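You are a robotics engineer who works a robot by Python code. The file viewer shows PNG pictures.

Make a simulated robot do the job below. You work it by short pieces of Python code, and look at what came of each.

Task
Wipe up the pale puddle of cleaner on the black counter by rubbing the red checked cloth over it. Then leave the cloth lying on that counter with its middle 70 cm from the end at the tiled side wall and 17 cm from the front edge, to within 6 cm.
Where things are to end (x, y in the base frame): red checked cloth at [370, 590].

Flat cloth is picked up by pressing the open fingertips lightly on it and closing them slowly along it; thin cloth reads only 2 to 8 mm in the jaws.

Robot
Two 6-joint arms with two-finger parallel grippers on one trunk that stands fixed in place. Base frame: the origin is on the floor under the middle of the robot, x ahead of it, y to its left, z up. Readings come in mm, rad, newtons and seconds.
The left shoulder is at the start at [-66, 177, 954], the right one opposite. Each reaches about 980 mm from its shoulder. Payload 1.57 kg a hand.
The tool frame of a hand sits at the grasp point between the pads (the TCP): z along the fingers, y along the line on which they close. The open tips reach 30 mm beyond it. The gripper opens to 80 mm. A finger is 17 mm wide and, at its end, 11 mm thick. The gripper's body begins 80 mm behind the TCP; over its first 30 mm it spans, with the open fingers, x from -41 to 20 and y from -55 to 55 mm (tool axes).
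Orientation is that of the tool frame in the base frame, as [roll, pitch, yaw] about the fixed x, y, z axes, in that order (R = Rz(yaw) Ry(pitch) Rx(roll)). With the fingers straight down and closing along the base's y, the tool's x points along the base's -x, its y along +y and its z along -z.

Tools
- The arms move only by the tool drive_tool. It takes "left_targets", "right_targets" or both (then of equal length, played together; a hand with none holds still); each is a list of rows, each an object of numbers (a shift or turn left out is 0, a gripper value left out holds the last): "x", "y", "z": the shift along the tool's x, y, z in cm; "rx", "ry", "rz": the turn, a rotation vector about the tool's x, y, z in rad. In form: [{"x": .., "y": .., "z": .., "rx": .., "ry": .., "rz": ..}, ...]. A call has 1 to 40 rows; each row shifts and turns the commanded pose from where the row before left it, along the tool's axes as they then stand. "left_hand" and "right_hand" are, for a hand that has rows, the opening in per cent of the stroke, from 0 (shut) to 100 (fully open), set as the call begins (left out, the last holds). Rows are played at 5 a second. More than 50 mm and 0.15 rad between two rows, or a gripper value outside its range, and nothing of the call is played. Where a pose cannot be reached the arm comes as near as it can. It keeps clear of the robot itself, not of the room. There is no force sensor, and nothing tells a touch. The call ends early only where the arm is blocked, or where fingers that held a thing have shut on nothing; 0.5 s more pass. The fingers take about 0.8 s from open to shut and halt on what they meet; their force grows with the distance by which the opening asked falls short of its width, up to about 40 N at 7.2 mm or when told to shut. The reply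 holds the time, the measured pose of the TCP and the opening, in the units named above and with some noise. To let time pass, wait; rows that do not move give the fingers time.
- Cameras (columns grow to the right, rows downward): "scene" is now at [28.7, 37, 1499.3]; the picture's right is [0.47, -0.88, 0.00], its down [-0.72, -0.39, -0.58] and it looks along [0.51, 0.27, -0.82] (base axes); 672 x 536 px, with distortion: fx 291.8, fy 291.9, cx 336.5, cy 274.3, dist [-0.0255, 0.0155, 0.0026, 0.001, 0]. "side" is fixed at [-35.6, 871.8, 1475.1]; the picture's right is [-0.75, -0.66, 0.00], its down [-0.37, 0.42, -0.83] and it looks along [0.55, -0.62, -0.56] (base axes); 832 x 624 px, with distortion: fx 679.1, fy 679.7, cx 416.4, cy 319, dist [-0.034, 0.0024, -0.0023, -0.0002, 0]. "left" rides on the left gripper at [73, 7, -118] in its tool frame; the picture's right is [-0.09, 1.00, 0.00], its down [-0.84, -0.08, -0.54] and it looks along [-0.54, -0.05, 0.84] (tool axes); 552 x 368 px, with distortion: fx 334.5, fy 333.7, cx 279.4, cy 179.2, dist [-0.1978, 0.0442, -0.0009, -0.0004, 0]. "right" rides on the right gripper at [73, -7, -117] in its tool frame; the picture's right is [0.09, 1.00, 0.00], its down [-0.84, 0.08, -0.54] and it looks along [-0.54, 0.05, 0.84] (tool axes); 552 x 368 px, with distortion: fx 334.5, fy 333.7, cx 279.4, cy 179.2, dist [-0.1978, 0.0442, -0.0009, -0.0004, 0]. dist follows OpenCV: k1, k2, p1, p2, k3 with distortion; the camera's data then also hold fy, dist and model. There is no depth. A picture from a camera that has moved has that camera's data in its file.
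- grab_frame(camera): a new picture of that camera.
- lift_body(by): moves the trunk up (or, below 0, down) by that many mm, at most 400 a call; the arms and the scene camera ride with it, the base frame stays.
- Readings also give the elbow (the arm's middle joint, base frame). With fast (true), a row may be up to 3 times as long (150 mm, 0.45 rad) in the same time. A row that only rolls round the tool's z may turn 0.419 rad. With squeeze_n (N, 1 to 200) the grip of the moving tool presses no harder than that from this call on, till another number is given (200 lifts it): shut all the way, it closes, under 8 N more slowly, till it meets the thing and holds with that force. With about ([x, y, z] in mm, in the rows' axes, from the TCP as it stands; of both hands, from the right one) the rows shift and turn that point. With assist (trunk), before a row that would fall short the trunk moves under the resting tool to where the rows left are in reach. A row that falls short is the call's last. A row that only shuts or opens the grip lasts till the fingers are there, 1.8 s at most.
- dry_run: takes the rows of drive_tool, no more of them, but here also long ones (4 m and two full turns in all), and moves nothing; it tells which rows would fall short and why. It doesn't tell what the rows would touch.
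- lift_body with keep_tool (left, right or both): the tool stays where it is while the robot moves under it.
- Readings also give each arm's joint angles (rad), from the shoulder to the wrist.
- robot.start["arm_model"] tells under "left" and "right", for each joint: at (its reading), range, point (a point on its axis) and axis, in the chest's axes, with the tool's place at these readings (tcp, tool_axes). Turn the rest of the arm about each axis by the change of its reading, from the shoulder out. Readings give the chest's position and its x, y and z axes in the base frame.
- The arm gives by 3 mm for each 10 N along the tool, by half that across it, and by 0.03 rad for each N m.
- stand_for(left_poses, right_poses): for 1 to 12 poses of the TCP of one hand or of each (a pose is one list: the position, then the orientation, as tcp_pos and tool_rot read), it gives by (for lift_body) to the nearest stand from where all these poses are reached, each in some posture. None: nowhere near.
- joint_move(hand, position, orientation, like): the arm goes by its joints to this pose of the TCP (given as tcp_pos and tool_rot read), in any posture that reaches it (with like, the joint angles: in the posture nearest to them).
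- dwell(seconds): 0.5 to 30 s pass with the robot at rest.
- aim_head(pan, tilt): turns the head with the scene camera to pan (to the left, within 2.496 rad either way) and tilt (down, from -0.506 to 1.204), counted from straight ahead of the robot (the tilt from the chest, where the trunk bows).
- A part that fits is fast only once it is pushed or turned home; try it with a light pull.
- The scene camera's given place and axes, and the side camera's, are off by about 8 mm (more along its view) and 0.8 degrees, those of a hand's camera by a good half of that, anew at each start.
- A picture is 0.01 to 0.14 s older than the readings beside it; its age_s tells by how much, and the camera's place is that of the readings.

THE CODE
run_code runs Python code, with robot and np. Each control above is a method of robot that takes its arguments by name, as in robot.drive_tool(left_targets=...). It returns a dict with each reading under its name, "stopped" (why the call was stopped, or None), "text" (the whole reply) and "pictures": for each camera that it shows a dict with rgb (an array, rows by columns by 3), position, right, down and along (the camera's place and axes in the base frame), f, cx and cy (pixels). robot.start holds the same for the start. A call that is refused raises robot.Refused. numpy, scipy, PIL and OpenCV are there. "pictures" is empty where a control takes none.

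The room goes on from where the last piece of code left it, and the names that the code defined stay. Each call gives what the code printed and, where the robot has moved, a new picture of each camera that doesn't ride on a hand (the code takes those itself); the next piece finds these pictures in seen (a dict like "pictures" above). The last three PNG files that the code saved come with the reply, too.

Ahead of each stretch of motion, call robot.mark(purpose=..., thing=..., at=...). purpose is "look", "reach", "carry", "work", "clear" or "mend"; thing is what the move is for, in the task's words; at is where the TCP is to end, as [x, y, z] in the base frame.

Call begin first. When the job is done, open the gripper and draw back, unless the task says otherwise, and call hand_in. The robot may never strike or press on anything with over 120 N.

Request:
begin()

```text
The code runs in /workdir/runs/start0.
clock: 0.0
left_tcp_pos: [329.0, 462.9, 1163.0]
left_tool_rot: [3.138, 0.001, 3.142]
left_opening: 79.8
left_joint angles: [0.731, 0.141, 0.0, 1.084, 0.112, 1.447, -0.738]
left_elbow: [25.9, 205.5, 1282.3]
right_tcp_pos: [452.0, 76.6, 1160.7]
right_tool_rot: [3.141, 0.0, -3.141]
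right_opening: 80.0
right_joint angles: [-0.524, 0.517, 0.0, 0.852, -0.084, 1.426, 0.531]
right_elbow: [129.5, -91.6, 1226.4]
trunk travel left (down, up): [-239.0, 89.0]
chest position: [-95.9, 0.1, 959.1]
chest axes: [[0.9861, 0.0, -0.1662], [0.0, 1.0, 0.0], [0.1662, 0.0, 0.9861]]
head pan, tilt: [0.494, 0.958]
at 0 s; pictures: scene, side
```

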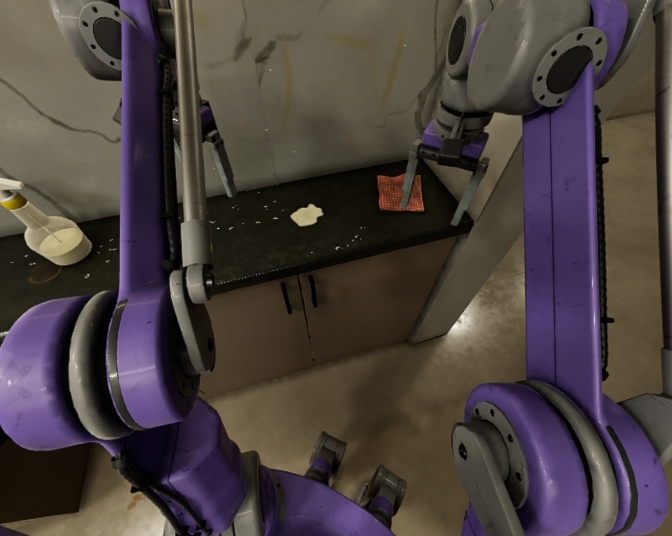

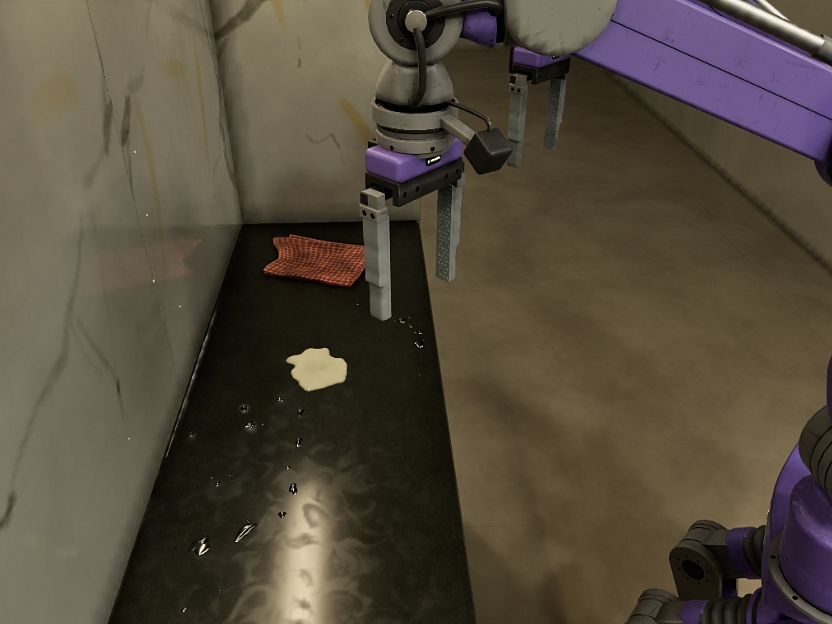

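```python
import cv2, json
from PIL import Image
print(robot.start.keys())
print(robot.start['arm_model'])
P={}
for c in ['scene','side','left','right']:
    r=robot.grab_frame(camera=c)
    P[c]=r['pictures'][c]
    print(c,{k:v for k,v in P[c].items() if k!='rgb'})
print(r['text'])
def save(name,im,s=1,box=None):
    i=Image.fromarray(im)
    if box: i=i.crop(box)
    i=i.resize((int(i.width*s),int(i.height*s)),Image.LANCZOS); i.save(name)
save('l.png',P['left']['rgb'],2);save('r.png',P['right']['rgb'],2);save('s.png',P['scene']['rgb'],4,(200,130,500,320))
```

```text
dict_keys(['stopped', 'text', 'clock', 'left_tcp_pos', 'left_tool_rot', 'left_opening', 'left_joint angles', 'left_elbow', 'right_tcp_pos', 'right_tool_rot', 'right_opening', 'right_joint angles', 'right_elbow', 'trunk travel left (down, up)', 'chest position', 'chest axes', 'head pan, tilt', 'pictures', 'arm_model'])
{'left': {'at': [0.73077, 0.14172, 0.0, 1.08437, 0.11205, 1.4467, -0.73775], 'range': [[-2.25147, 2.25147], [-0.90757, 1.46608], [0.0, 0.0], [0.48869, 2.9147], [-2.86234, 2.86234], [-2.00713, 2.00713], [-3.00197, 3.00197]], 'point': [[30.0, 176.6, -161.9], [30.0, 176.6, 0.0], [40.8, 186.3, 101.9], [66.1, 208.9, 339.8], [274.6, 395.8, 487.9], [349.1, 462.6, 487.9], [359.9, 462.6, 423.8]], 'axis': [[0.0, 0.0, 1.0], [0.0, 0.0, 0.0], [0.0, 0.0, 0.0], [0.0, 0.0, 0.0], [-0.7446, -0.6675, 0.0], [-0.6633, 0.7399, -0.1119], [-0.1663, 0.0, 0.9861]], 'slides': [False, False, False, False, False, False, False], 'tcp': [385.7, 462.6, 270.9], 'tool_axes': [[-0.9861, -0.0001, -0.1663], [-0.0001, 1.0, 0.0], [0.1663, 0.0, -0.9861]]}, 'right': {'at': [-0.5236, 0.51644, 0.0, 0.8512, -0.08412, 1.42628, 0.52971], 'range': [[-2.25147, 2.25147], [-0.90757, 1.46608], [0.0, 0.0], [0.48869, 2.9147], [-2.86234, 2.86234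], [-2.00713, 2.00713], [-3.00197, 3.00197]], 'point': [[30.0, -176.6, -161.9], [30.0, -176.6, 0.0], [74.0, -151.1, 89.5], [176.8, -91.8, 298.4], [383.1, 27.3, 507.2], [469.7, 77.3, 507.2], [480.5, 77.3, 443.2]], 'axis': [[0.0, 0.0, -1.0], [0.0, 0.0, 0.0], [0.0, 0.0, 0.0], [0.0, 0.0, 0.0], [0.866, 0.5, 0.0], [-0.4983, 0.8629, -0.084], [0.1663, 0.0, -0.9861]], 'slides': [False, False, False, False, False, False, False], 'tcp': [506.3, 77.3, 290.3], 'tool_axes': [[-0.9861, 0.0, -0.1663], [0.0, 1.0, 0.0], [0.1663, 0.0, -0.9861]]}}
scene {'position': array([  28.7,   37. , 1499.3]), 'right': array([ 0.4738, -0.8806,  0.    ]), 'down': array([-0.7204, -0.3876, -0.5751]), 'along': array([ 0.5064,  0.2725, -0.8181]), 'f': 291.8, 'cx': 336.5, 'cy': 274.3, 'fy': 291.9, 'dist': array([-0.0255,  0.0155,  0.0026,  0.001 ,  0.    ]), 'model': 'radial', 'age_s': 0.094}
side {'position': array([ -35.6,  871.8, 1475.1]), 'right': array([-0.7472, -0.6646,  0.    ]), 'down': array([-0.3723,  0.4186, -0.8284]), 'along': array([ 0.5505, -0.619 , -0.5602]), 'f': 679.1, 'cx': 416.4, 'cy': 319.0, 'fy': 679.7, 'dist': array([-0.034 ,  0.0024, -0.0023, -0.0002,  0.    ]), 'model': 'radial', 'age_s': 0.088}
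left {'position': array([ 256.4,  469.2, 1279.6]), 'right': array([9.220e-02, 9.958e-01, 3.000e-04]), 'down': array([ 0.8366, -0.0777,  0.5421]), 'along': array([ 0.5398, -0.0497, -0.8403]), 'f': 334.5, 'cx': 279.4, 'cy': 179.2, 'fy': 333.7, 'dist': array([-0.1978,  0.0442, -0.0009, -0.0004,  0.    ]), 'model': 'radial', 'age_s': 0.116}
right {'position': array([ 377.4,   71.2, 1280. ]), 'right': array([-0.0918,  0.9958, -0.001 ]), 'down': array([0.837 , 0.0777, 0.5417]), 'along': array([ 0.5395,  0.0488, -0.8405]), 'f': 334.5, 'cx': 279.4, 'cy': 179.2, 'fy': 333.7, 'dist': array([-0.1978,  0.0442, -0.0009, -0.0004,  0.    ]), 'model': 'radial', 'age_s': 0.105}
taken
at 0 s; pictures: l.png, r.png, s.png
```

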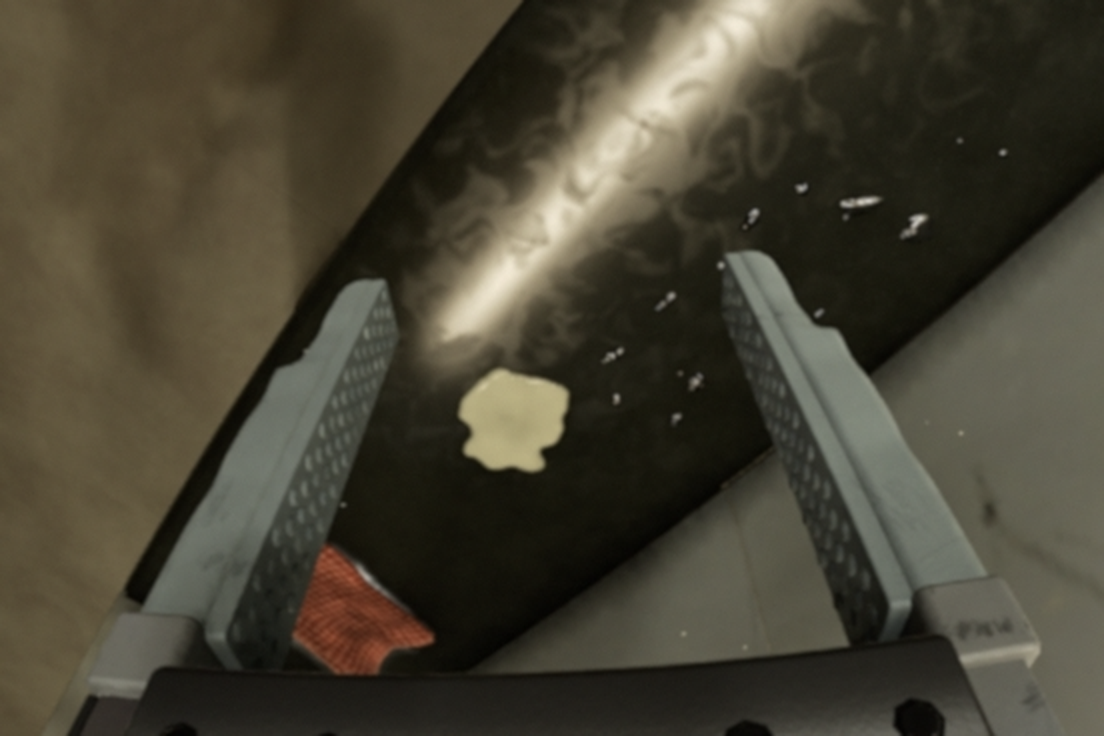

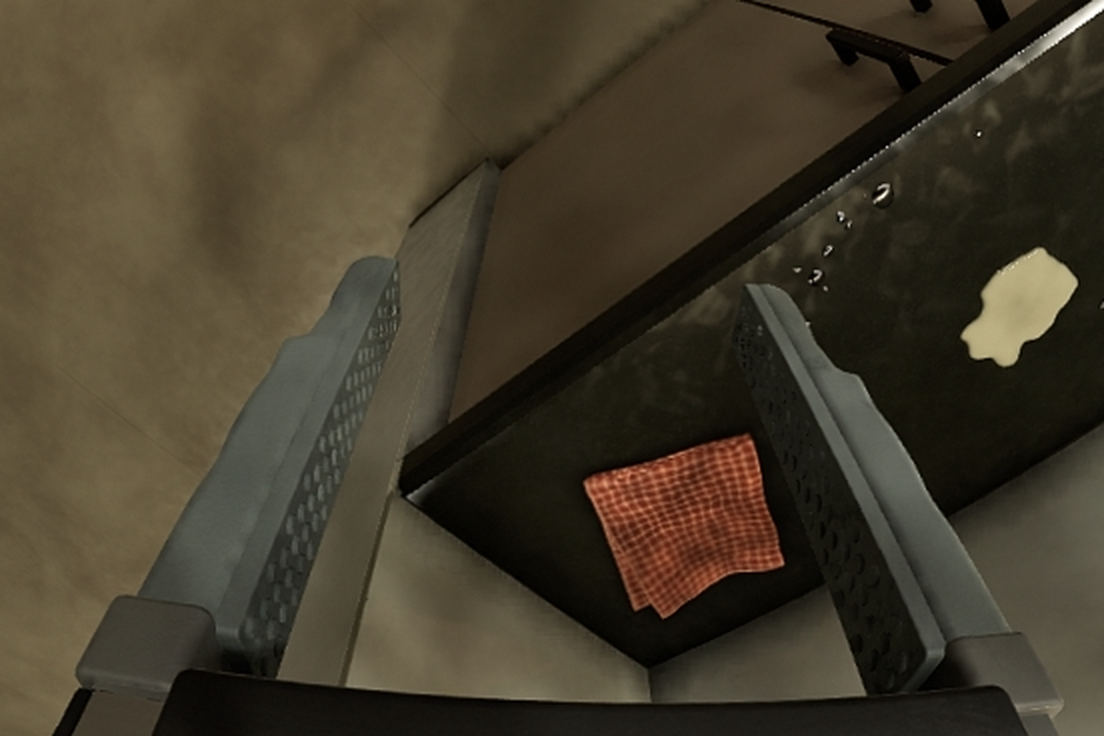

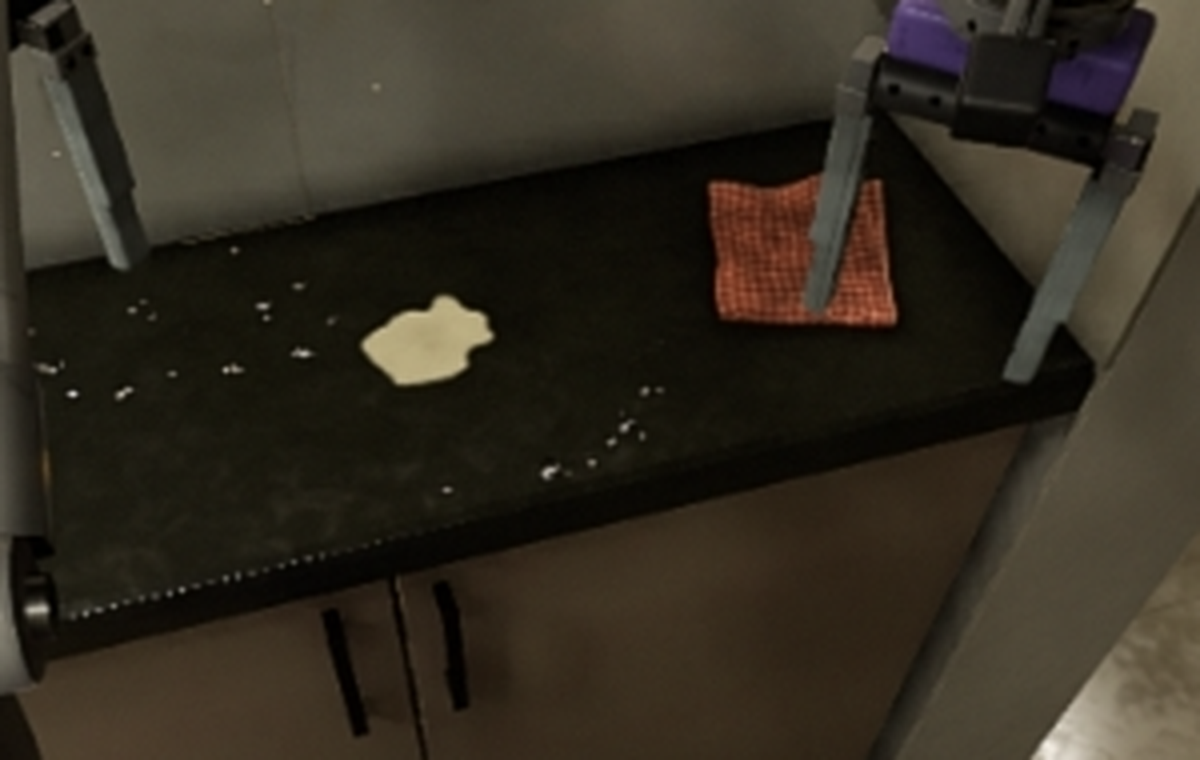

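```python
def ray(p,u,v):
    K=np.array([[p['f'],0,p['cx']],[0,p['fy'],p['cy']],[0,0,1]])
    n=cv2.undistortPointsIter(np.array([[[u,v]]],float),K,np.array(p['dist'],float),None,None,(3,100,1e-9))[0,0]
    d=p['right']*n[0]+p['down']*n[1]+p['along']
    return np.array(p['position'],float),d/np.linalg.norm(d)
def tri(obs):
    A=np.zeros((3,3));b=np.zeros(3);rs=[]
    for p,u,v in obs:
        o,d=ray(p,u,v);M=np.eye(3)-np.outer(d,d);A+=M;b+=M@o;rs.append((o,M))
    x=np.linalg.solve(A,b)
    return x.round(1),[round(np.linalg.norm(M@(x-o)),1) for o,M in rs]
def onz(p,u,v,z):
    o,d=ray(p,u,v);return o+d*(z-o[2])/d[2]
def proj(p,X):
    X=np.atleast_2d(X)-p['position']
    c=np.stack([X@p['right'],X@p['down'],X@p['along']],1)
    K=np.array([[p['f'],0,p['cx']],[0,p['fy'],p['cy']],[0,0,1]])
    return cv2.projectPoints(c,np.zeros(3),np.zeros(3),K,np.array(p['dist'],float))[0][:,0]
def blob(p,u,v,tol=45):
    im=p['rgb'].astype(float)
    m=(np.linalg.norm(im-im[int(v),int(u)],axis=2)<tol*2).astype(np.uint8)
    n,l,st,ce=cv2.connectedComponentsWithStats(m)
    k=l[int(v),int(u)]
    return l==k,ce[k],st[k]
seeds={'scene':(306,216),'side':(318,370),'left':(256,210),'right':(510,152)}
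B={c:blob(P[c],*seeds[c]) for c in seeds}
for c in B: print(c,B[c][1:])
print(tri([(P[c],*B[c][1]) for c in B]))
import itertools
for a,b in itertools.combinations(B,2): print(a,b,tri([(P[c],*B[c][1]) for c in (a,b)]))
save('a.png',P['side']['rgb'],4,(200,190,480,420))
save('b.png',P['right']['rgb'],6,(270,190,430,340))
```

```text
scene (array([306.53273138, 215.13995485]), array([291, 204,  32,  22, 443], dtype=int32))
side (array([317.28571429, 368.62598425]), array([ 287,  348,   60,   43, 1778], dtype=int32))
left (array([256.08524111, 209.20409157]), array([ 230,  184,   54,   52, 2053], dtype=int32))
right (array([509.27806925, 152.74449108]), array([ 481,  124,   58,   59, 1906], dtype=int32))
(array([547. , 413.9, 900.8]), [np.float64(2.3), np.float64(4.2), np.float64(5.1), np.float64(1.0)])
scene side (array([548.7, 416.6, 898.7]), [np.float64(2.0), np.float64(2.0)])
scene left (array([540.2, 410.2, 908. ]), [np.float64(1.6), np.float64(1.6)])
scene right (array([547.2, 416.6, 897.9]), [np.float64(0.4), np.float64(0.4)])
side left (array([560.4, 407.1, 887.5]), [np.float64(2.0), np.float64(2.0)])
side right (array([548.4, 416.8, 899.7]), [np.float64(1.6), np.float64(1.6)])
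left right (array([543.8, 409.6, 906.1]), [np.float64(0.1), np.float64(0.1)])
at 0 s; pictures: a.png, b.png
```

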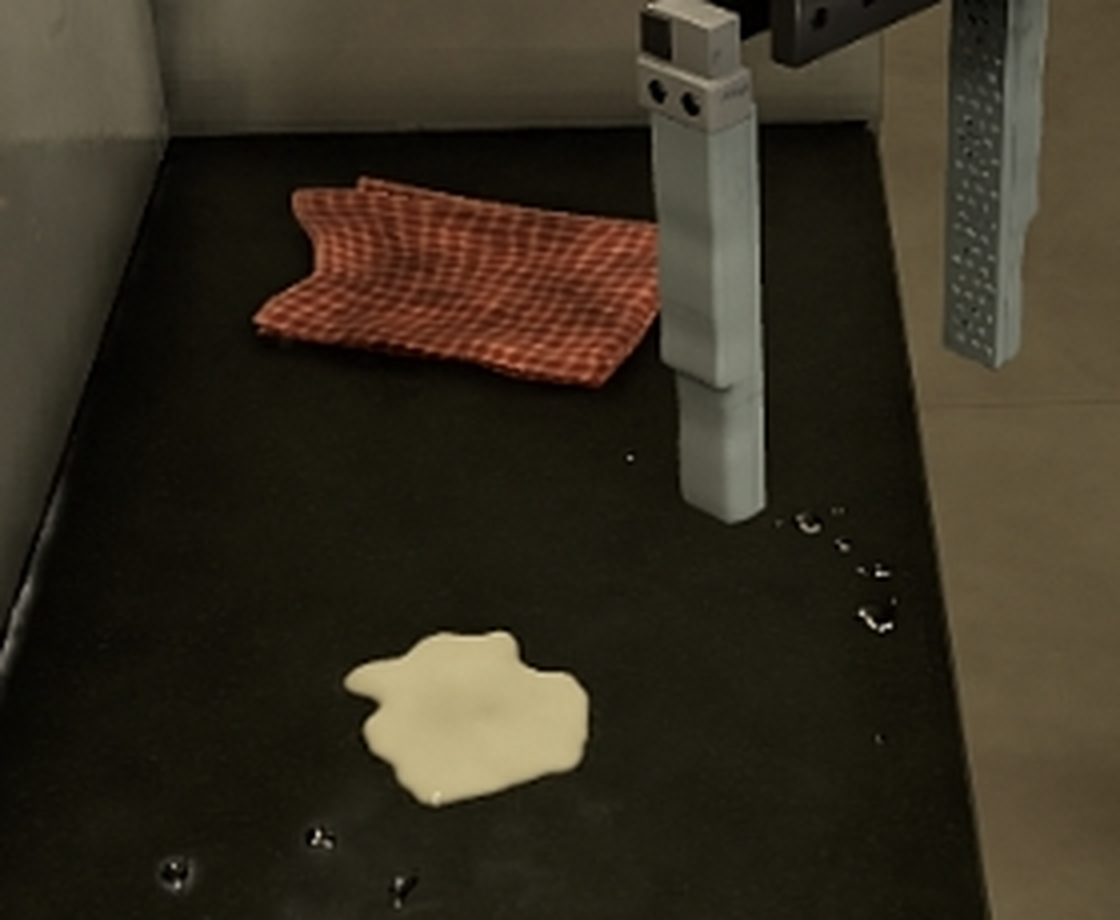

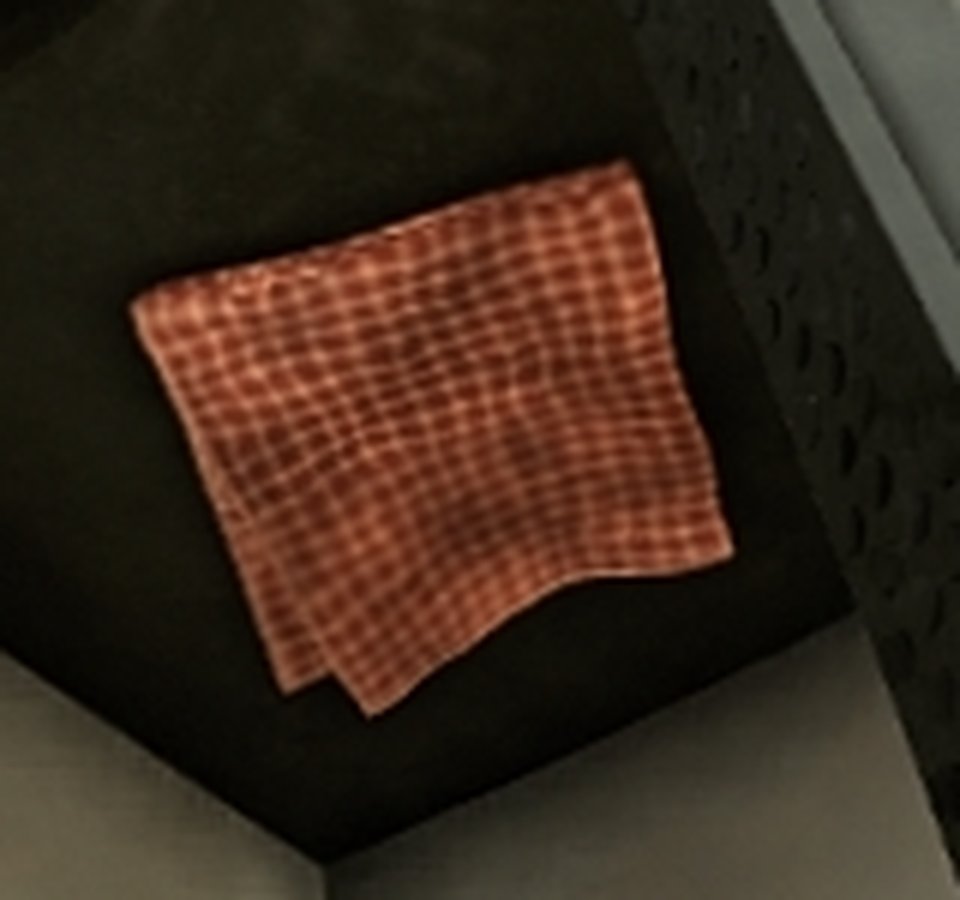

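```python
def topmap(p,z=900,x0=100,x1=950,y0=-50,y1=1000,s=1.0,grid=True):
    xs=np.arange(x1,x0,-1/s);ys=np.arange(y1,y0,-1/s)
    X,Y=np.meshgrid(xs,ys,indexing='ij')
    W=np.stack([X,Y,np.full_like(X,z,dtype=float)],-1).reshape(-1,3)-p['position']
    c=np.stack([W@p['right'],W@p['down'],W@p['along']],1)
    a=c[:,0]/c[:,2];b=c[:,1]/c[:,2];r2=a*a+b*b
    k1,k2,p1,p2,k3=p['dist']
    f=1+k1*r2+k2*r2**2
    u=p['f']*(a*f+2*p1*a*b+p2*(r2+2*a*a))+p['cx'];v=p['fy']*(b*f+p1*(r2+2*b*b)+2*p2*a*b)+p['cy']
    bad=(c[:,2]<=0)|(r2>3);u[bad]=-1
    im=cv2.remap(p['rgb'],u.reshape(X.shape).astype('f'),v.reshape(X.shape).astype('f'),cv2.INTER_CUBIC)
    im=(255*(im/255.)**0.7).astype(np.uint8)
    if grid:
        for x in range(int(np.ceil(x0/100)*100),x1,100):
            r=int((x1-x)*s);cv2.line(im,(0,r),(im.shape[1],r),(0,160,160),1);cv2.putText(im,f'x{x}',(2,r-3),0,.45,(0,255,255))
        for y in range(int(np.ceil(y0/100)*100),y1,100):
            r=int((y1-y)*s);cv2.line(im,(r,0),(r,im.shape[0]),(0,160,160),1);cv2.putText(im,f'y{y}',(r+2,12),0,.45,(0,255,255))
    return im
for c in ['scene','side','right']: save(c+'_t.png',topmap(P[c]))
R_=P['right'];S_=P['side'];C_=P['scene']
def rr(u,v):return (R_,270+u/6-.5,190+v/6-.5)
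def ss(u,v):return (S_,200+u/4-.5,190+v/4-.5)
def cc(u,v):return (C_,200+u/4-.5,130+v/4-.5)
print(tri([rr(627,160),ss(600,385),cc(720,320)]))
print(tri([rr(733,553),ss(254,322),cc(710,182)]))
print(tri([rr(133,305),cc(896,324)]))
print(tri([rr(372,716),ss(294,192)]))
print(tri([rr(286,693),ss(360,180),cc(881,180)]))
print('corner',tri([rr(326,865),ss(168,138)]))
```

```text
(array([672.6, 237.8, 899.9]), [np.float64(1.5), np.float64(1.7), np.float64(2.9)])
(array([809.7, 306.7, 907.8]), [np.float64(0.7), np.float64(0.3), np.float64(1.0)])
(array([747.1, 122.8, 883.3]), [np.float64(1.9), np.float64(1.9)])
(array([897.7, 216.8, 904.3]), [np.float64(0.3), np.float64(0.3)])
(array([887.8, 186.5, 902.3]), [np.float64(2.1), np.float64(0.4), np.float64(1.9)])
corner (array([990. , 219.3, 902. ]), [np.float64(0.2), np.float64(0.2)])
at 0 s; pictures: scene_t.png, side_t.png, right_t.png
```

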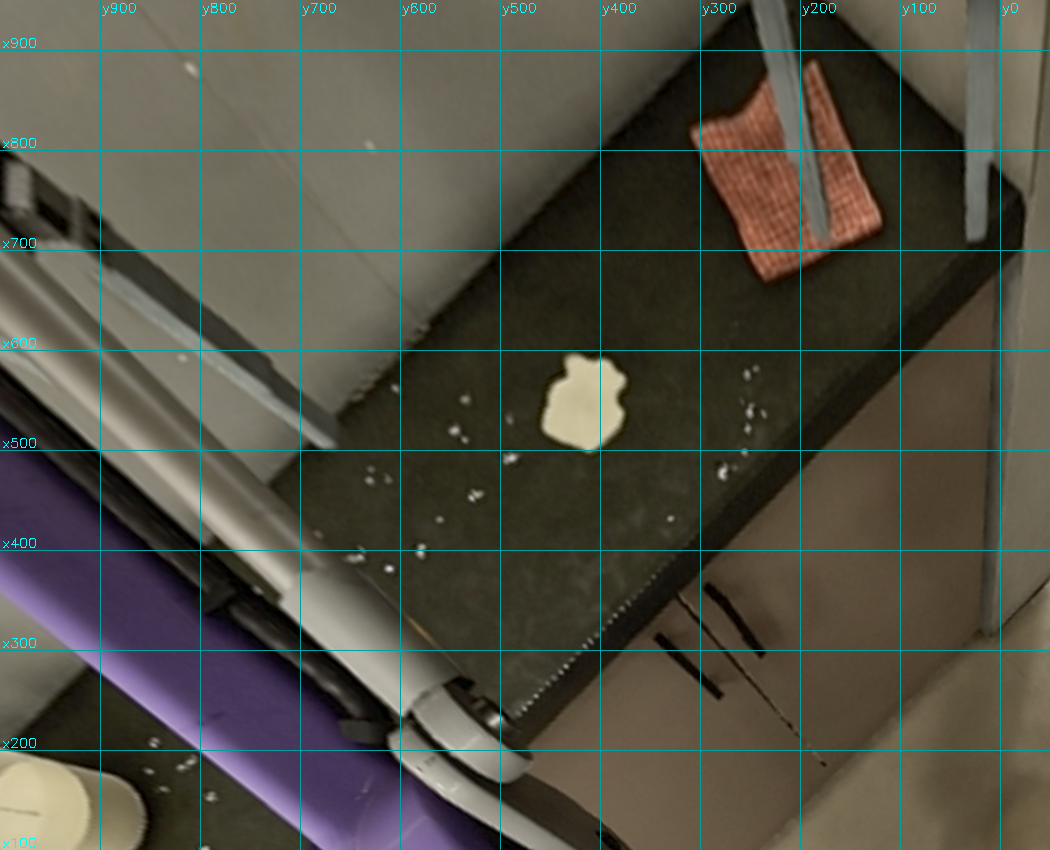

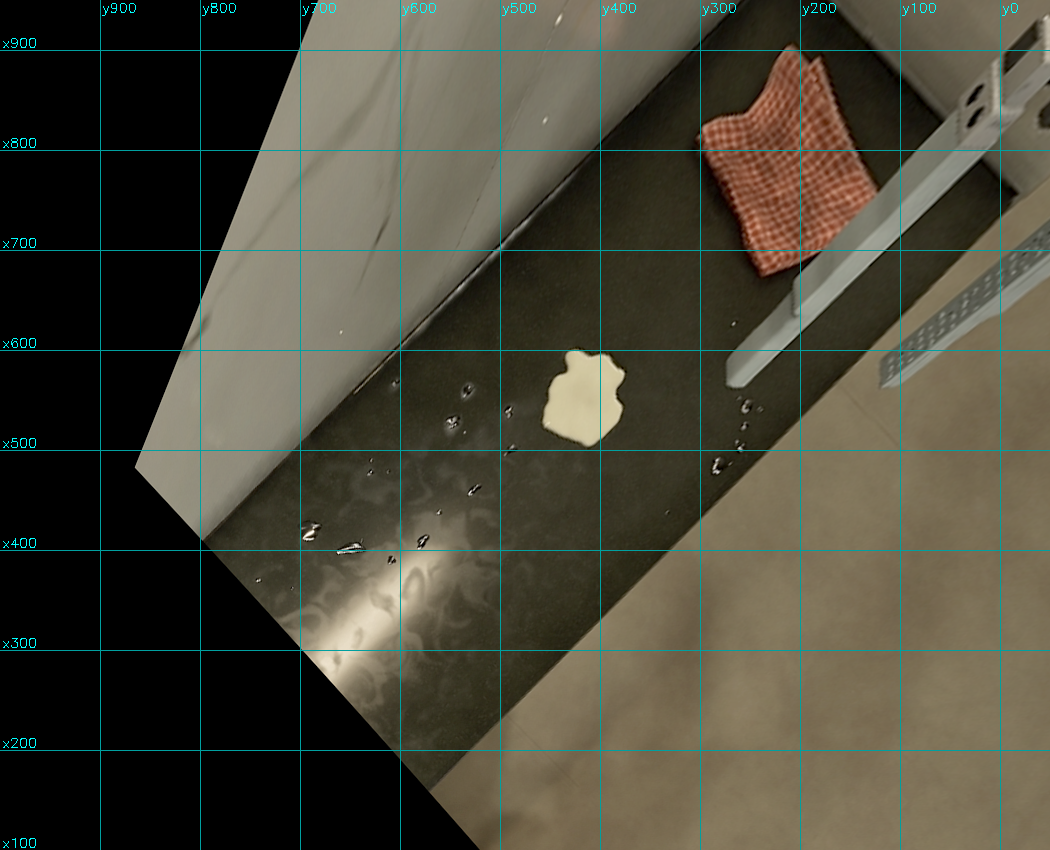

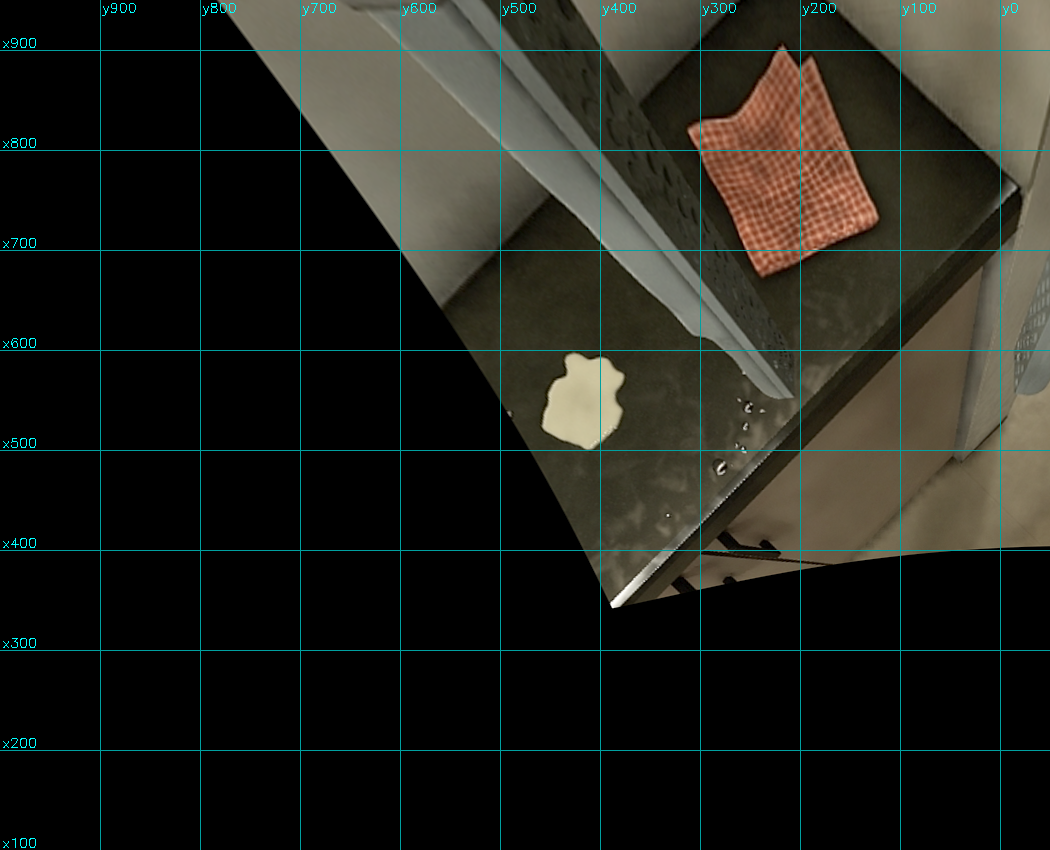

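```python
from scipy.spatial.transform import Rotation as Rot, Slerp
R0=np.diag([-1.,1,-1])
def ori(yaw,tilt):  # fingers lean forward (away from robot) by tilt deg, heading yaw deg
    return Rot.from_euler('z',yaw,degrees=True).as_matrix()@Rot.from_euler('y',-tilt,degrees=True).as_matrix()@R0
def rpy(R): return Rot.from_matrix(R).as_euler('xyz')
def pose(p,R): return [float(a) for a in list(p)+list(rpy(R))]
print(ori(0,20))
for x,y in [(775,213),(750,203)]:
  for yaw in [0,25]:
    for t in [0,10,15,20,25,30]:
        R=ori(yaw,t);p=np.array([x,y,903.])-30*R[:,2]
        r=robot.stand_for(left_poses=[pose(p,R),pose(p+[-10,0,40],R)])
        print(x,yaw,t,r['text'])
```

```text
[[-0.93969262  0.          0.34202014]
 [ 0.          1.          0.        ]
 [-0.34202014  0.         -0.93969262]]
775 0 0 by: None
775 0 10 by: None
775 0 15 by: None
775 0 20 by: None
775 0 25 by: None
775 0 30 by: None
775 25 0 by: None
775 25 10 by: None
775 25 15 by: None
775 25 20 by: None
775 25 25 by: None
775 25 30 by: None
750 0 0 by: None
750 0 10 by: None
750 0 15 by: None
750 0 20 by: None
750 0 25 by: None
750 0 30 by: 0.0
750 25 0 by: None
750 25 10 by: None
750 25 15 by: None
750 25 20 by: None
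750 25 25 by: None
750 25 30 by: None
at 0 s; pictures: scene, side
```

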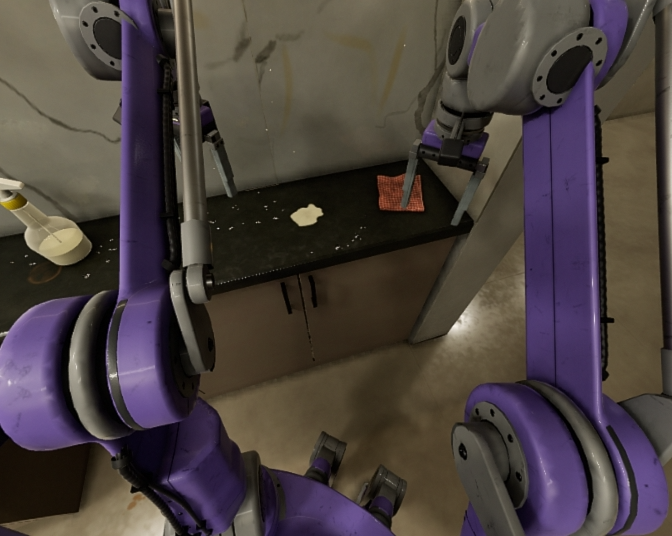

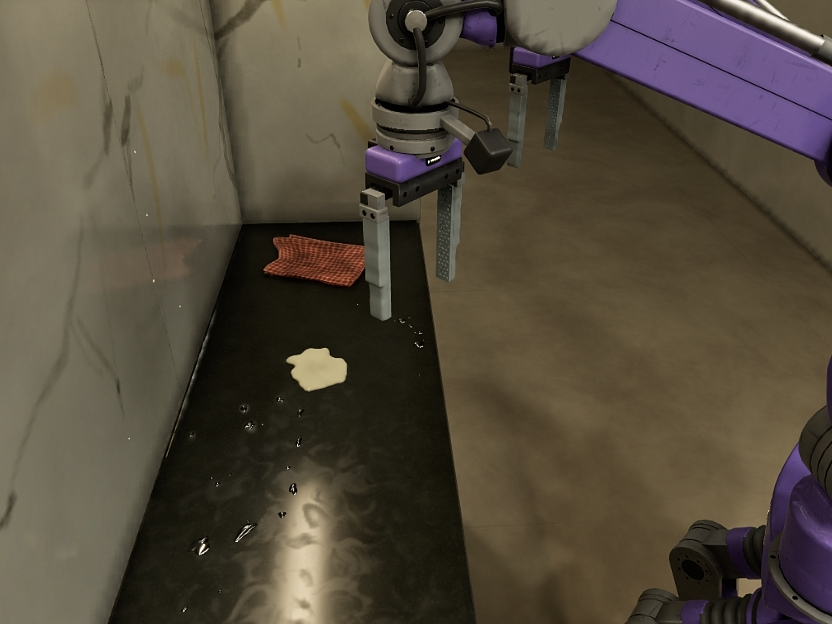

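```python
def Rof(e): return Rot.from_euler('xyz',e).as_matrix()
cur={'left':(np.array(robot.start['left_tcp_pos'],float),Rof(robot.start['left_tool_rot'])),
     'right':(np.array(robot.start['right_tcp_pos'],float),Rof(robot.start['right_tool_rot']))}
def rows_from(start,poses):
    p,R=start;out=[]
    for q,Q in poses:
        d=R.T@(np.array(q)-p)/10;w=Rot.from_matrix(R.T@Q).as_rotvec()
        out.append(dict(x=float(d[0]),y=float(d[1]),z=float(d[2]),rx=float(w[0]),ry=float(w[1]),rz=float(w[2])))
        p,R=np.array(q,float),Q
    return out
def tip(x,y,z,R): return (np.array([x,y,z],float)-30*R[:,2],R)
for x,y in [(775,213),(755,205)]:
  for yaw in [0,15,25]:
    for t in [25,30,35,40,45]:
        R=ori(yaw,t)
        r=robot.dry_run(left_targets=rows_from(cur['left'],[tip(x-20,y,960,R),tip(x,y,903,R)]))
        print(x,yaw,t,r['text'][:420].replace('\n',' | '))
for x,y in [(547,414),(600,360),(600,450),(370,590)]:
    for t in [0,10,20]:
        R=ori(20,t)
        r=robot.dry_run(left_targets=rows_from(cur['left'],[tip(x,y,903,R)]))
        print(x,y,t,r['text'][:300].replace('\n',' | '))
```

```text
775 0 25 left hand would fall short: row 1, 2 (row 1: the arm is stretched; short by 13.0 mm and 0.017 rad; the last pose is in reach with the trunk moved by 50.0 mm; with assist the robot looks for a place from which the rows are in reach)
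775 0 30 every row is in reach
775 0 35 every row is in reach
775 0 40 every row is in reach
775 0 45 every row is in reach
775 15 25 left hand would fall short: row 1, 2 (row 1: the arm is stretched; short by 19.0 mm and 0.017 rad; the last pose is in reach with the trunk moved by 50.0 mm; with assist the robot looks for a place from which the rows are in reach)
775 15 30 every row is in reach
775 15 35 every row is in reach
775 15 40 left hand would fall short: row 1, 2 (row 1: the arm would meet the other arm; short by 10.0 mm and 0.017 rad; another posture of the arm reaches the last pose; with assist the robot looks for a place from which the rows are in reach)
775 15 45 left hand would fall short: row 1, 2 (row 1: the arm would meet the other arm; short by 17.0 mm and 0.035 rad; another posture of the arm reaches the last pose; with assist the robot looks for a place from which the rows are in reach)
775 25 25 left hand would fall short: row 1, 2 (row 1: the arm is stretched; short by 31.0 mm and 0.035 rad; the last pose is in reach with the trunk moved by 50.0 mm; with assist the robot looks for a place from which the rows are in reach)
775 25 30 left hand would fall short: row 1, 2 (row 1: the arm would meet the other arm; short by 19.0 mm and 0.017 rad; the last pose is in reach with the trunk moved by 50.0 mm; with assist the robot looks for a place from which the rows are in reach)
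775 25 35 left hand would fall short: row 1, 2 (row 1: the arm would meet the other arm; short by 39.0 mm and 0.052 rad; the last pose is in reach with the trunk moved by 50.0 mm; with assist the robot looks for a place from which the rows are in reach)
775 25 40 left hand would fall short: row 1, 2 (row 1: the arm would meet the other arm; short by 51.0 mm and 0.07 rad; the last pose is in reach with the trunk moved by 50.0 mm; with assist the robot looks for a place from which the rows are in reach)
775 25 45 left hand would fall short: row 1, 2 (row 1: the arm would meet the other arm; short by 60.0 mm and 0.105 rad; the last pose is in reach with the trunk moved by 50.0 mm; with assist the robot looks for a place from which the rows are in reach)
755 0 25 every row is in reach
755 0 30 every row is in reach
755 0 35 every row is in reach
755 0 40 every row is in reach
755 0 45 every row is in reach
755 15 25 every row is in reach
755 15 30 every row is in reach
755 15 35 left hand would fall short: row 1, 2 (row 1: the arm would meet the other arm; short by 16.0 mm and 0.017 rad; another posture of the arm reaches the last pose; with assist the robot looks for a place from which the rows are in reach)
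755 15 40 left hand would fall short: row 1, 2 (row 1: the arm would meet the other arm; short by 23.0 mm and 0.035 rad; the last pose is in reach with the trunk moved by 50.0 mm; with assist the robot looks for a place from which the rows are in reach)
755 15 45 left hand would fall short: row 1, 2 (row 1: the arm would meet the other arm; short by 30.0 mm and 0.052 rad; the last pose is in reach with the trunk moved by 50.0 mm; with assist the robot looks for a place from which the rows are in reach)
755 25 25 left hand would fall short: row 1, 2 (row 1: the arm would meet the other arm; short by 19.0 mm and 0.017 rad; another posture of the arm reaches the last pose; with assist the robot looks for a place from which the rows are in reach)
755 25 30 left hand would fall short: row 1, 2 (row 1: the arm would meet the other arm; short by 40.0 mm and 0.052 rad; the last pose is in reach with the trunk moved by 50.0 mm; with assist the robot looks for a place from which the rows are in reach)
755 25 35 left hand would fall short: row 1, 2 (row 1: the arm would meet the other arm; short by 50.0 mm and 0.07 rad; the last pose is in reach with the trunk moved by 50.0 mm; with assist the robot looks for a place from which the rows are in reach)
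755 25 40 left hand would fall short: row 1, 2 (row 1: the arm would meet the other arm; short by 60.0 mm and 0.087 rad; the last pose is in reach with the trunk moved by 50.0 mm; with assist the robot looks for a place from which the rows are in reach)
755 25 45 left hand would fall short: row 1, 2 (row 1: the arm would meet the other arm; short by 68.0 mm and 0.122 rad; the last pose is in reach with the trunk moved by 50.0 mm; with assist the robot looks for a place from which the rows are in reach)
547 414 0 every row is in reach
547 414 10 every row is in reach
547 414 20 every row is in reach
600 360 0 every row is in reach
600 360 10 every row is in reach
600 360 20 every row is in reach
600 450 0 every row is in reach
600 450 10 every row is in reach
600 450 20 every row is in reach
370 590 0 every row is in reach
370 590 10 every row is in reach
370 590 20 every row is in reach
at 0 s; pictures: scene, side
```

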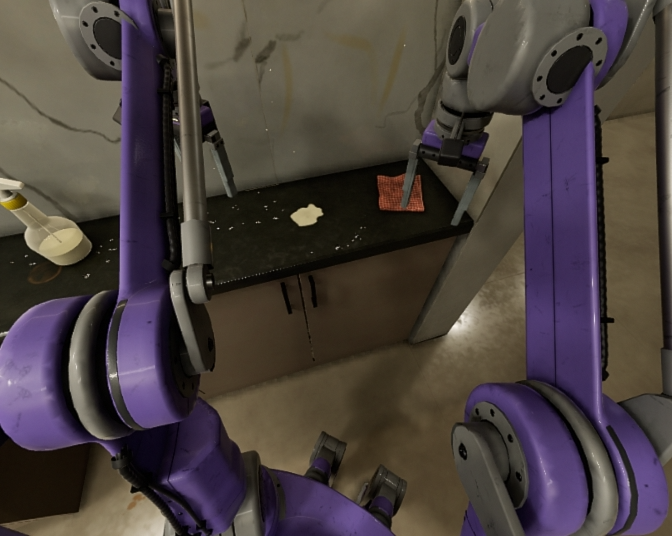

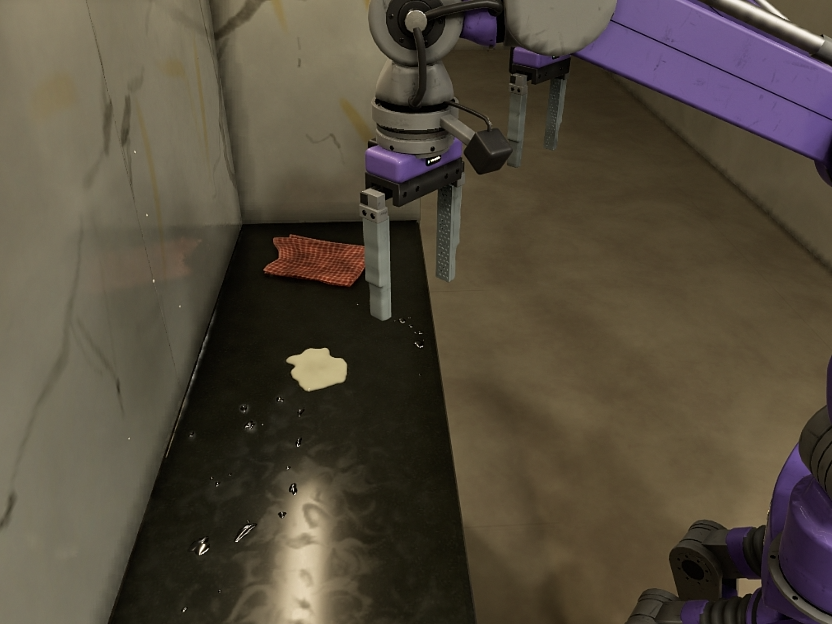

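```python
def seg(a,b,step=42,rstep=0.12,ease=True,n=None):
    (p,R),(q,Q)=a,b
    L=np.linalg.norm(q-p);A=Rot.from_matrix(R.T@Q).magnitude()
    k=1.25 if ease else 1
    if n is None: n=max(1,int(np.ceil(k*max(L/step,A/rstep))))
    t=np.arange(1,n+1)/n
    if ease: t=0.5*t+0.5*(3*t**2-2*t**3)
    sl=Slerp([0,1],Rot.from_matrix([R,Q]))
    return [(p+(q-p)*s,sl(min(s,1)).as_matrix()) for s in t]
def go(poses,**kw):
    global last
    r=robot.drive_tool(left_targets=rows_from(cur['left'],poses),**kw);last=r
    cur['left']=poses[-1]
    m=np.array(r['left_tcp_pos']);Rm=Rof(r['left_tool_rot'])
    print('stopped',r['stopped'],'t',r['clock'],'cmd',poses[-1][0].round(1),'meas',m,'d',(m-poses[-1][0]).round(1),'drot',Rot.from_matrix(poses[-1][1].T@Rm).as_rotvec().round(3),'open',r['left_opening'])
    return r
RG=ori(5,30)
pre=tip(762,211,950,RG)
path=seg(cur['left'],pre)
d=robot.dry_run(left_targets=rows_from(cur['left'],path+[tip(770,212,900,RG)]));print(d['text'])
if d['text'].startswith('every'):
    robot.mark(purpose='reach',thing='red checked cloth',at=[float(a) for a in tip(770,212,905,RG)[0]])
    r=go(path,left_hand=75);print(r['text'])
    L1=robot.grab_frame(camera='left')['pictures']['left'];R1=robot.grab_frame(camera='right')['pictures']['right']
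    save('l.png',L1['rgb'],2);save('r.png',R1['rgb'],2)
```

```text
every row is in reach
stopped None t 3.7 cmd [747.1 209.7 976. ] meas [747.7 207.8 975.3] d [ 0.6 -1.9 -0.7] drot [ 0.     0.005 -0.004] open 60.0
clock: 3.7
left_tcp_pos: [747.7, 207.8, 975.3]
left_tool_rot: [-3.139, 0.519, -3.05]
left_opening: 60.0
left_joint angles: [0.033, 0.86, 0.0, 1.241, -0.028, 0.887, 0.07]
left_elbow: [227.4, 184.8, 1129.6]
right_tcp_pos: [452.0, 76.7, 1160.7]
right_tool_rot: [3.141, 0.0, -3.141]
right_opening: 80.0
right_joint angles: [-0.524, 0.517, 0.0, 0.852, -0.084, 1.426, 0.531]
right_elbow: [126.6, -93.2, 1221.1]
left joints allow a turn about the tool's z of: [2.967, -2.967]
trunk travel left (down, up): [-239.0, 89.0]
chest position: [-95.8, 0.1, 959.1]
chest axes: [[0.9861, 0.0, -0.1662], [0.0, 1.0, 0.0], [0.1662, 0.0, 0.9861]]
head pan, tilt: [0.494, 0.958]
at 4 s; pictures: scene, side, l.png, r.png
```

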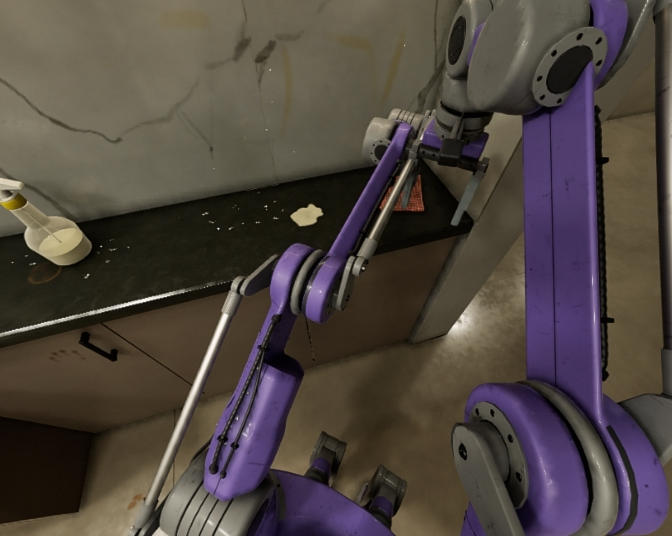

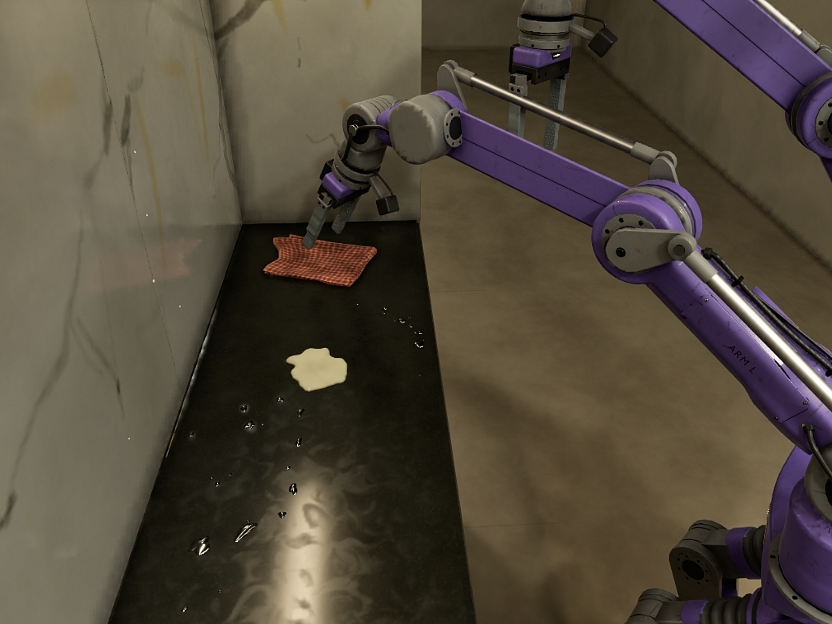

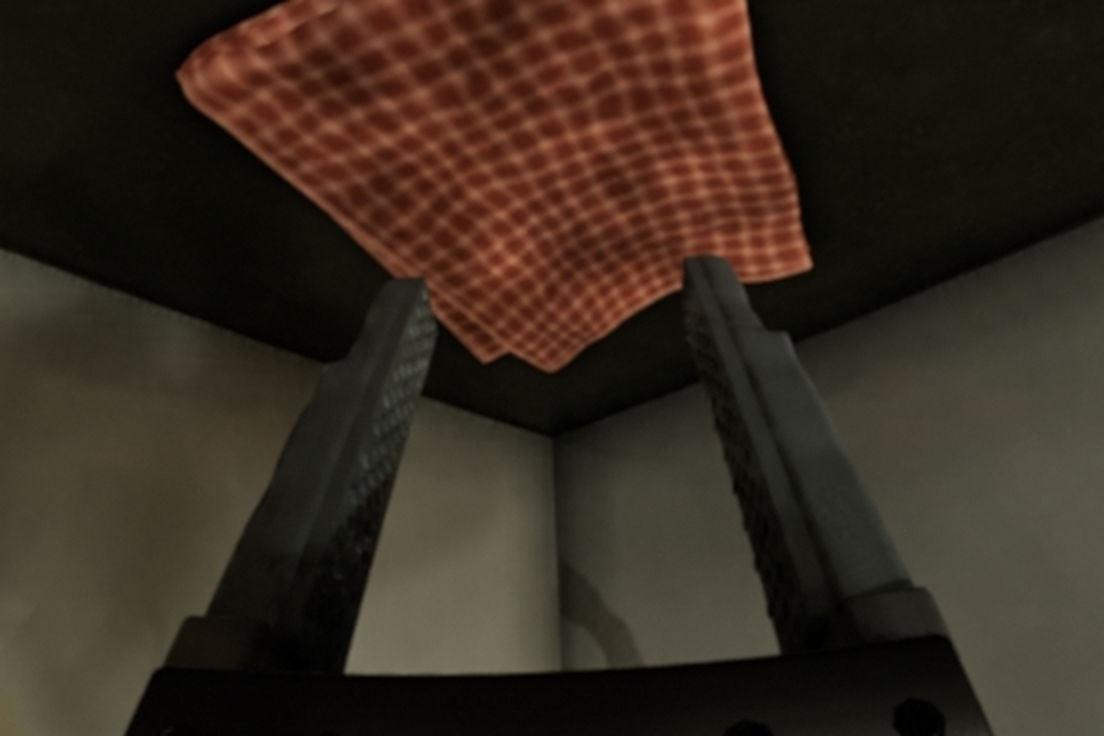

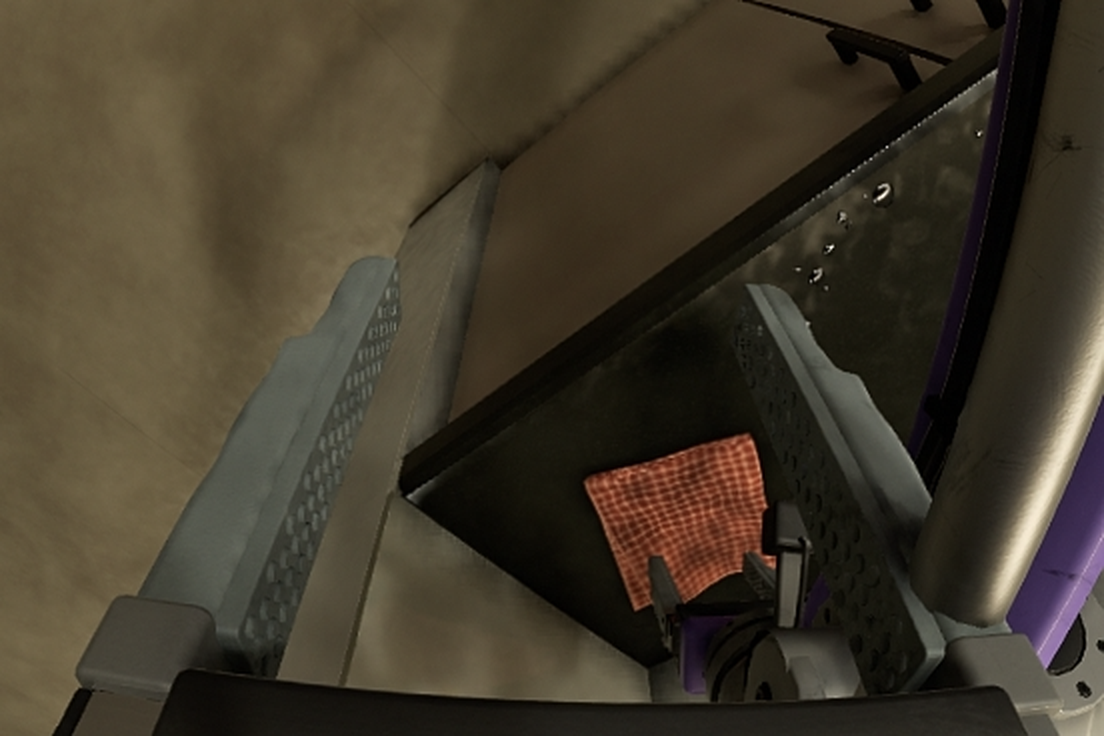

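```python
def ll(u,v):return (L1,u/2-.5,v/2-.5)
S1=seen['side']
print(tri([rr(733,553),ss(254,322),ll(812,267)]))
print(tri([rr(133,305),ll(177,74),(S1,377,249)]))
print(tri([rr(372,716),ss(294,192),ll(551,373)]))
print(tri([rr(286,693),ss(360,180),ll(485,363)]))
print('corner',tri([rr(326,865),ss(168,138),ll(554,437)]))
for z in (900,905): print([onz(*ll(*a),z).round(0) for a in [(812,267),(177,74),(551,373),(485,363),(554,437)]])
p=np.array(last['left_tcp_pos']);R=Rof(last['left_tool_rot'])
pts=np.array([p+R@[x,y,30] for x in(-8.5,8.5) for y in (-41,-30,30,41)])
def ov(pic,pts,box,s,name):
    im=np.array(Image.fromarray((255*(pic['rgb']/255.)**.7).astype(np.uint8)).crop(box).resize(((box[2]-box[0])*s,(box[3]-box[1])*s),Image.LANCZOS))
    for u,v in proj(pic,pts): cv2.circle(im,(int((u+.5-box[0])*s),int((v+.5-box[1])*s)),3,(0,255,255),-1)
    Image.fromarray(im).save(name)
ov(S1,pts,(250,170,410,300),6,'a.png');ov(R1,pts,(270,200,430,330),6,'b.png');ov(L1,pts,(130,60,430,260),3,'c.png')
```

```text
(array([812.9, 305. , 907.3]), [np.float64(3.2), np.float64(0.9), np.float64(3.6)])
(array([724.1, 120.3, 906.4]), [np.float64(1.8), np.float64(3.6), np.float64(2.9)])
(array([899.8, 213.5, 903.5]), [np.float64(3.8), np.float64(1.8), np.float64(5.2)])
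(array([888. , 184.4, 903.4]), [np.float64(3.6), np.float64(2.5), np.float64(5.3)])
corner (array([992.8, 215.6, 900.4]), [np.float64(4.2), np.float64(1.6), np.float64(5.5)])
[array([827., 308., 900.]), array([729., 112., 900.]), array([909., 209., 900.]), array([896., 178., 900.]), array([994., 210., 900.])]
[array([819., 305., 905.]), array([725., 115., 905.]), array([899., 208., 905.]), array([887., 179., 905.]), array([981., 210., 905.])]
at 4 s; pictures: a.png, b.png, c.png
```

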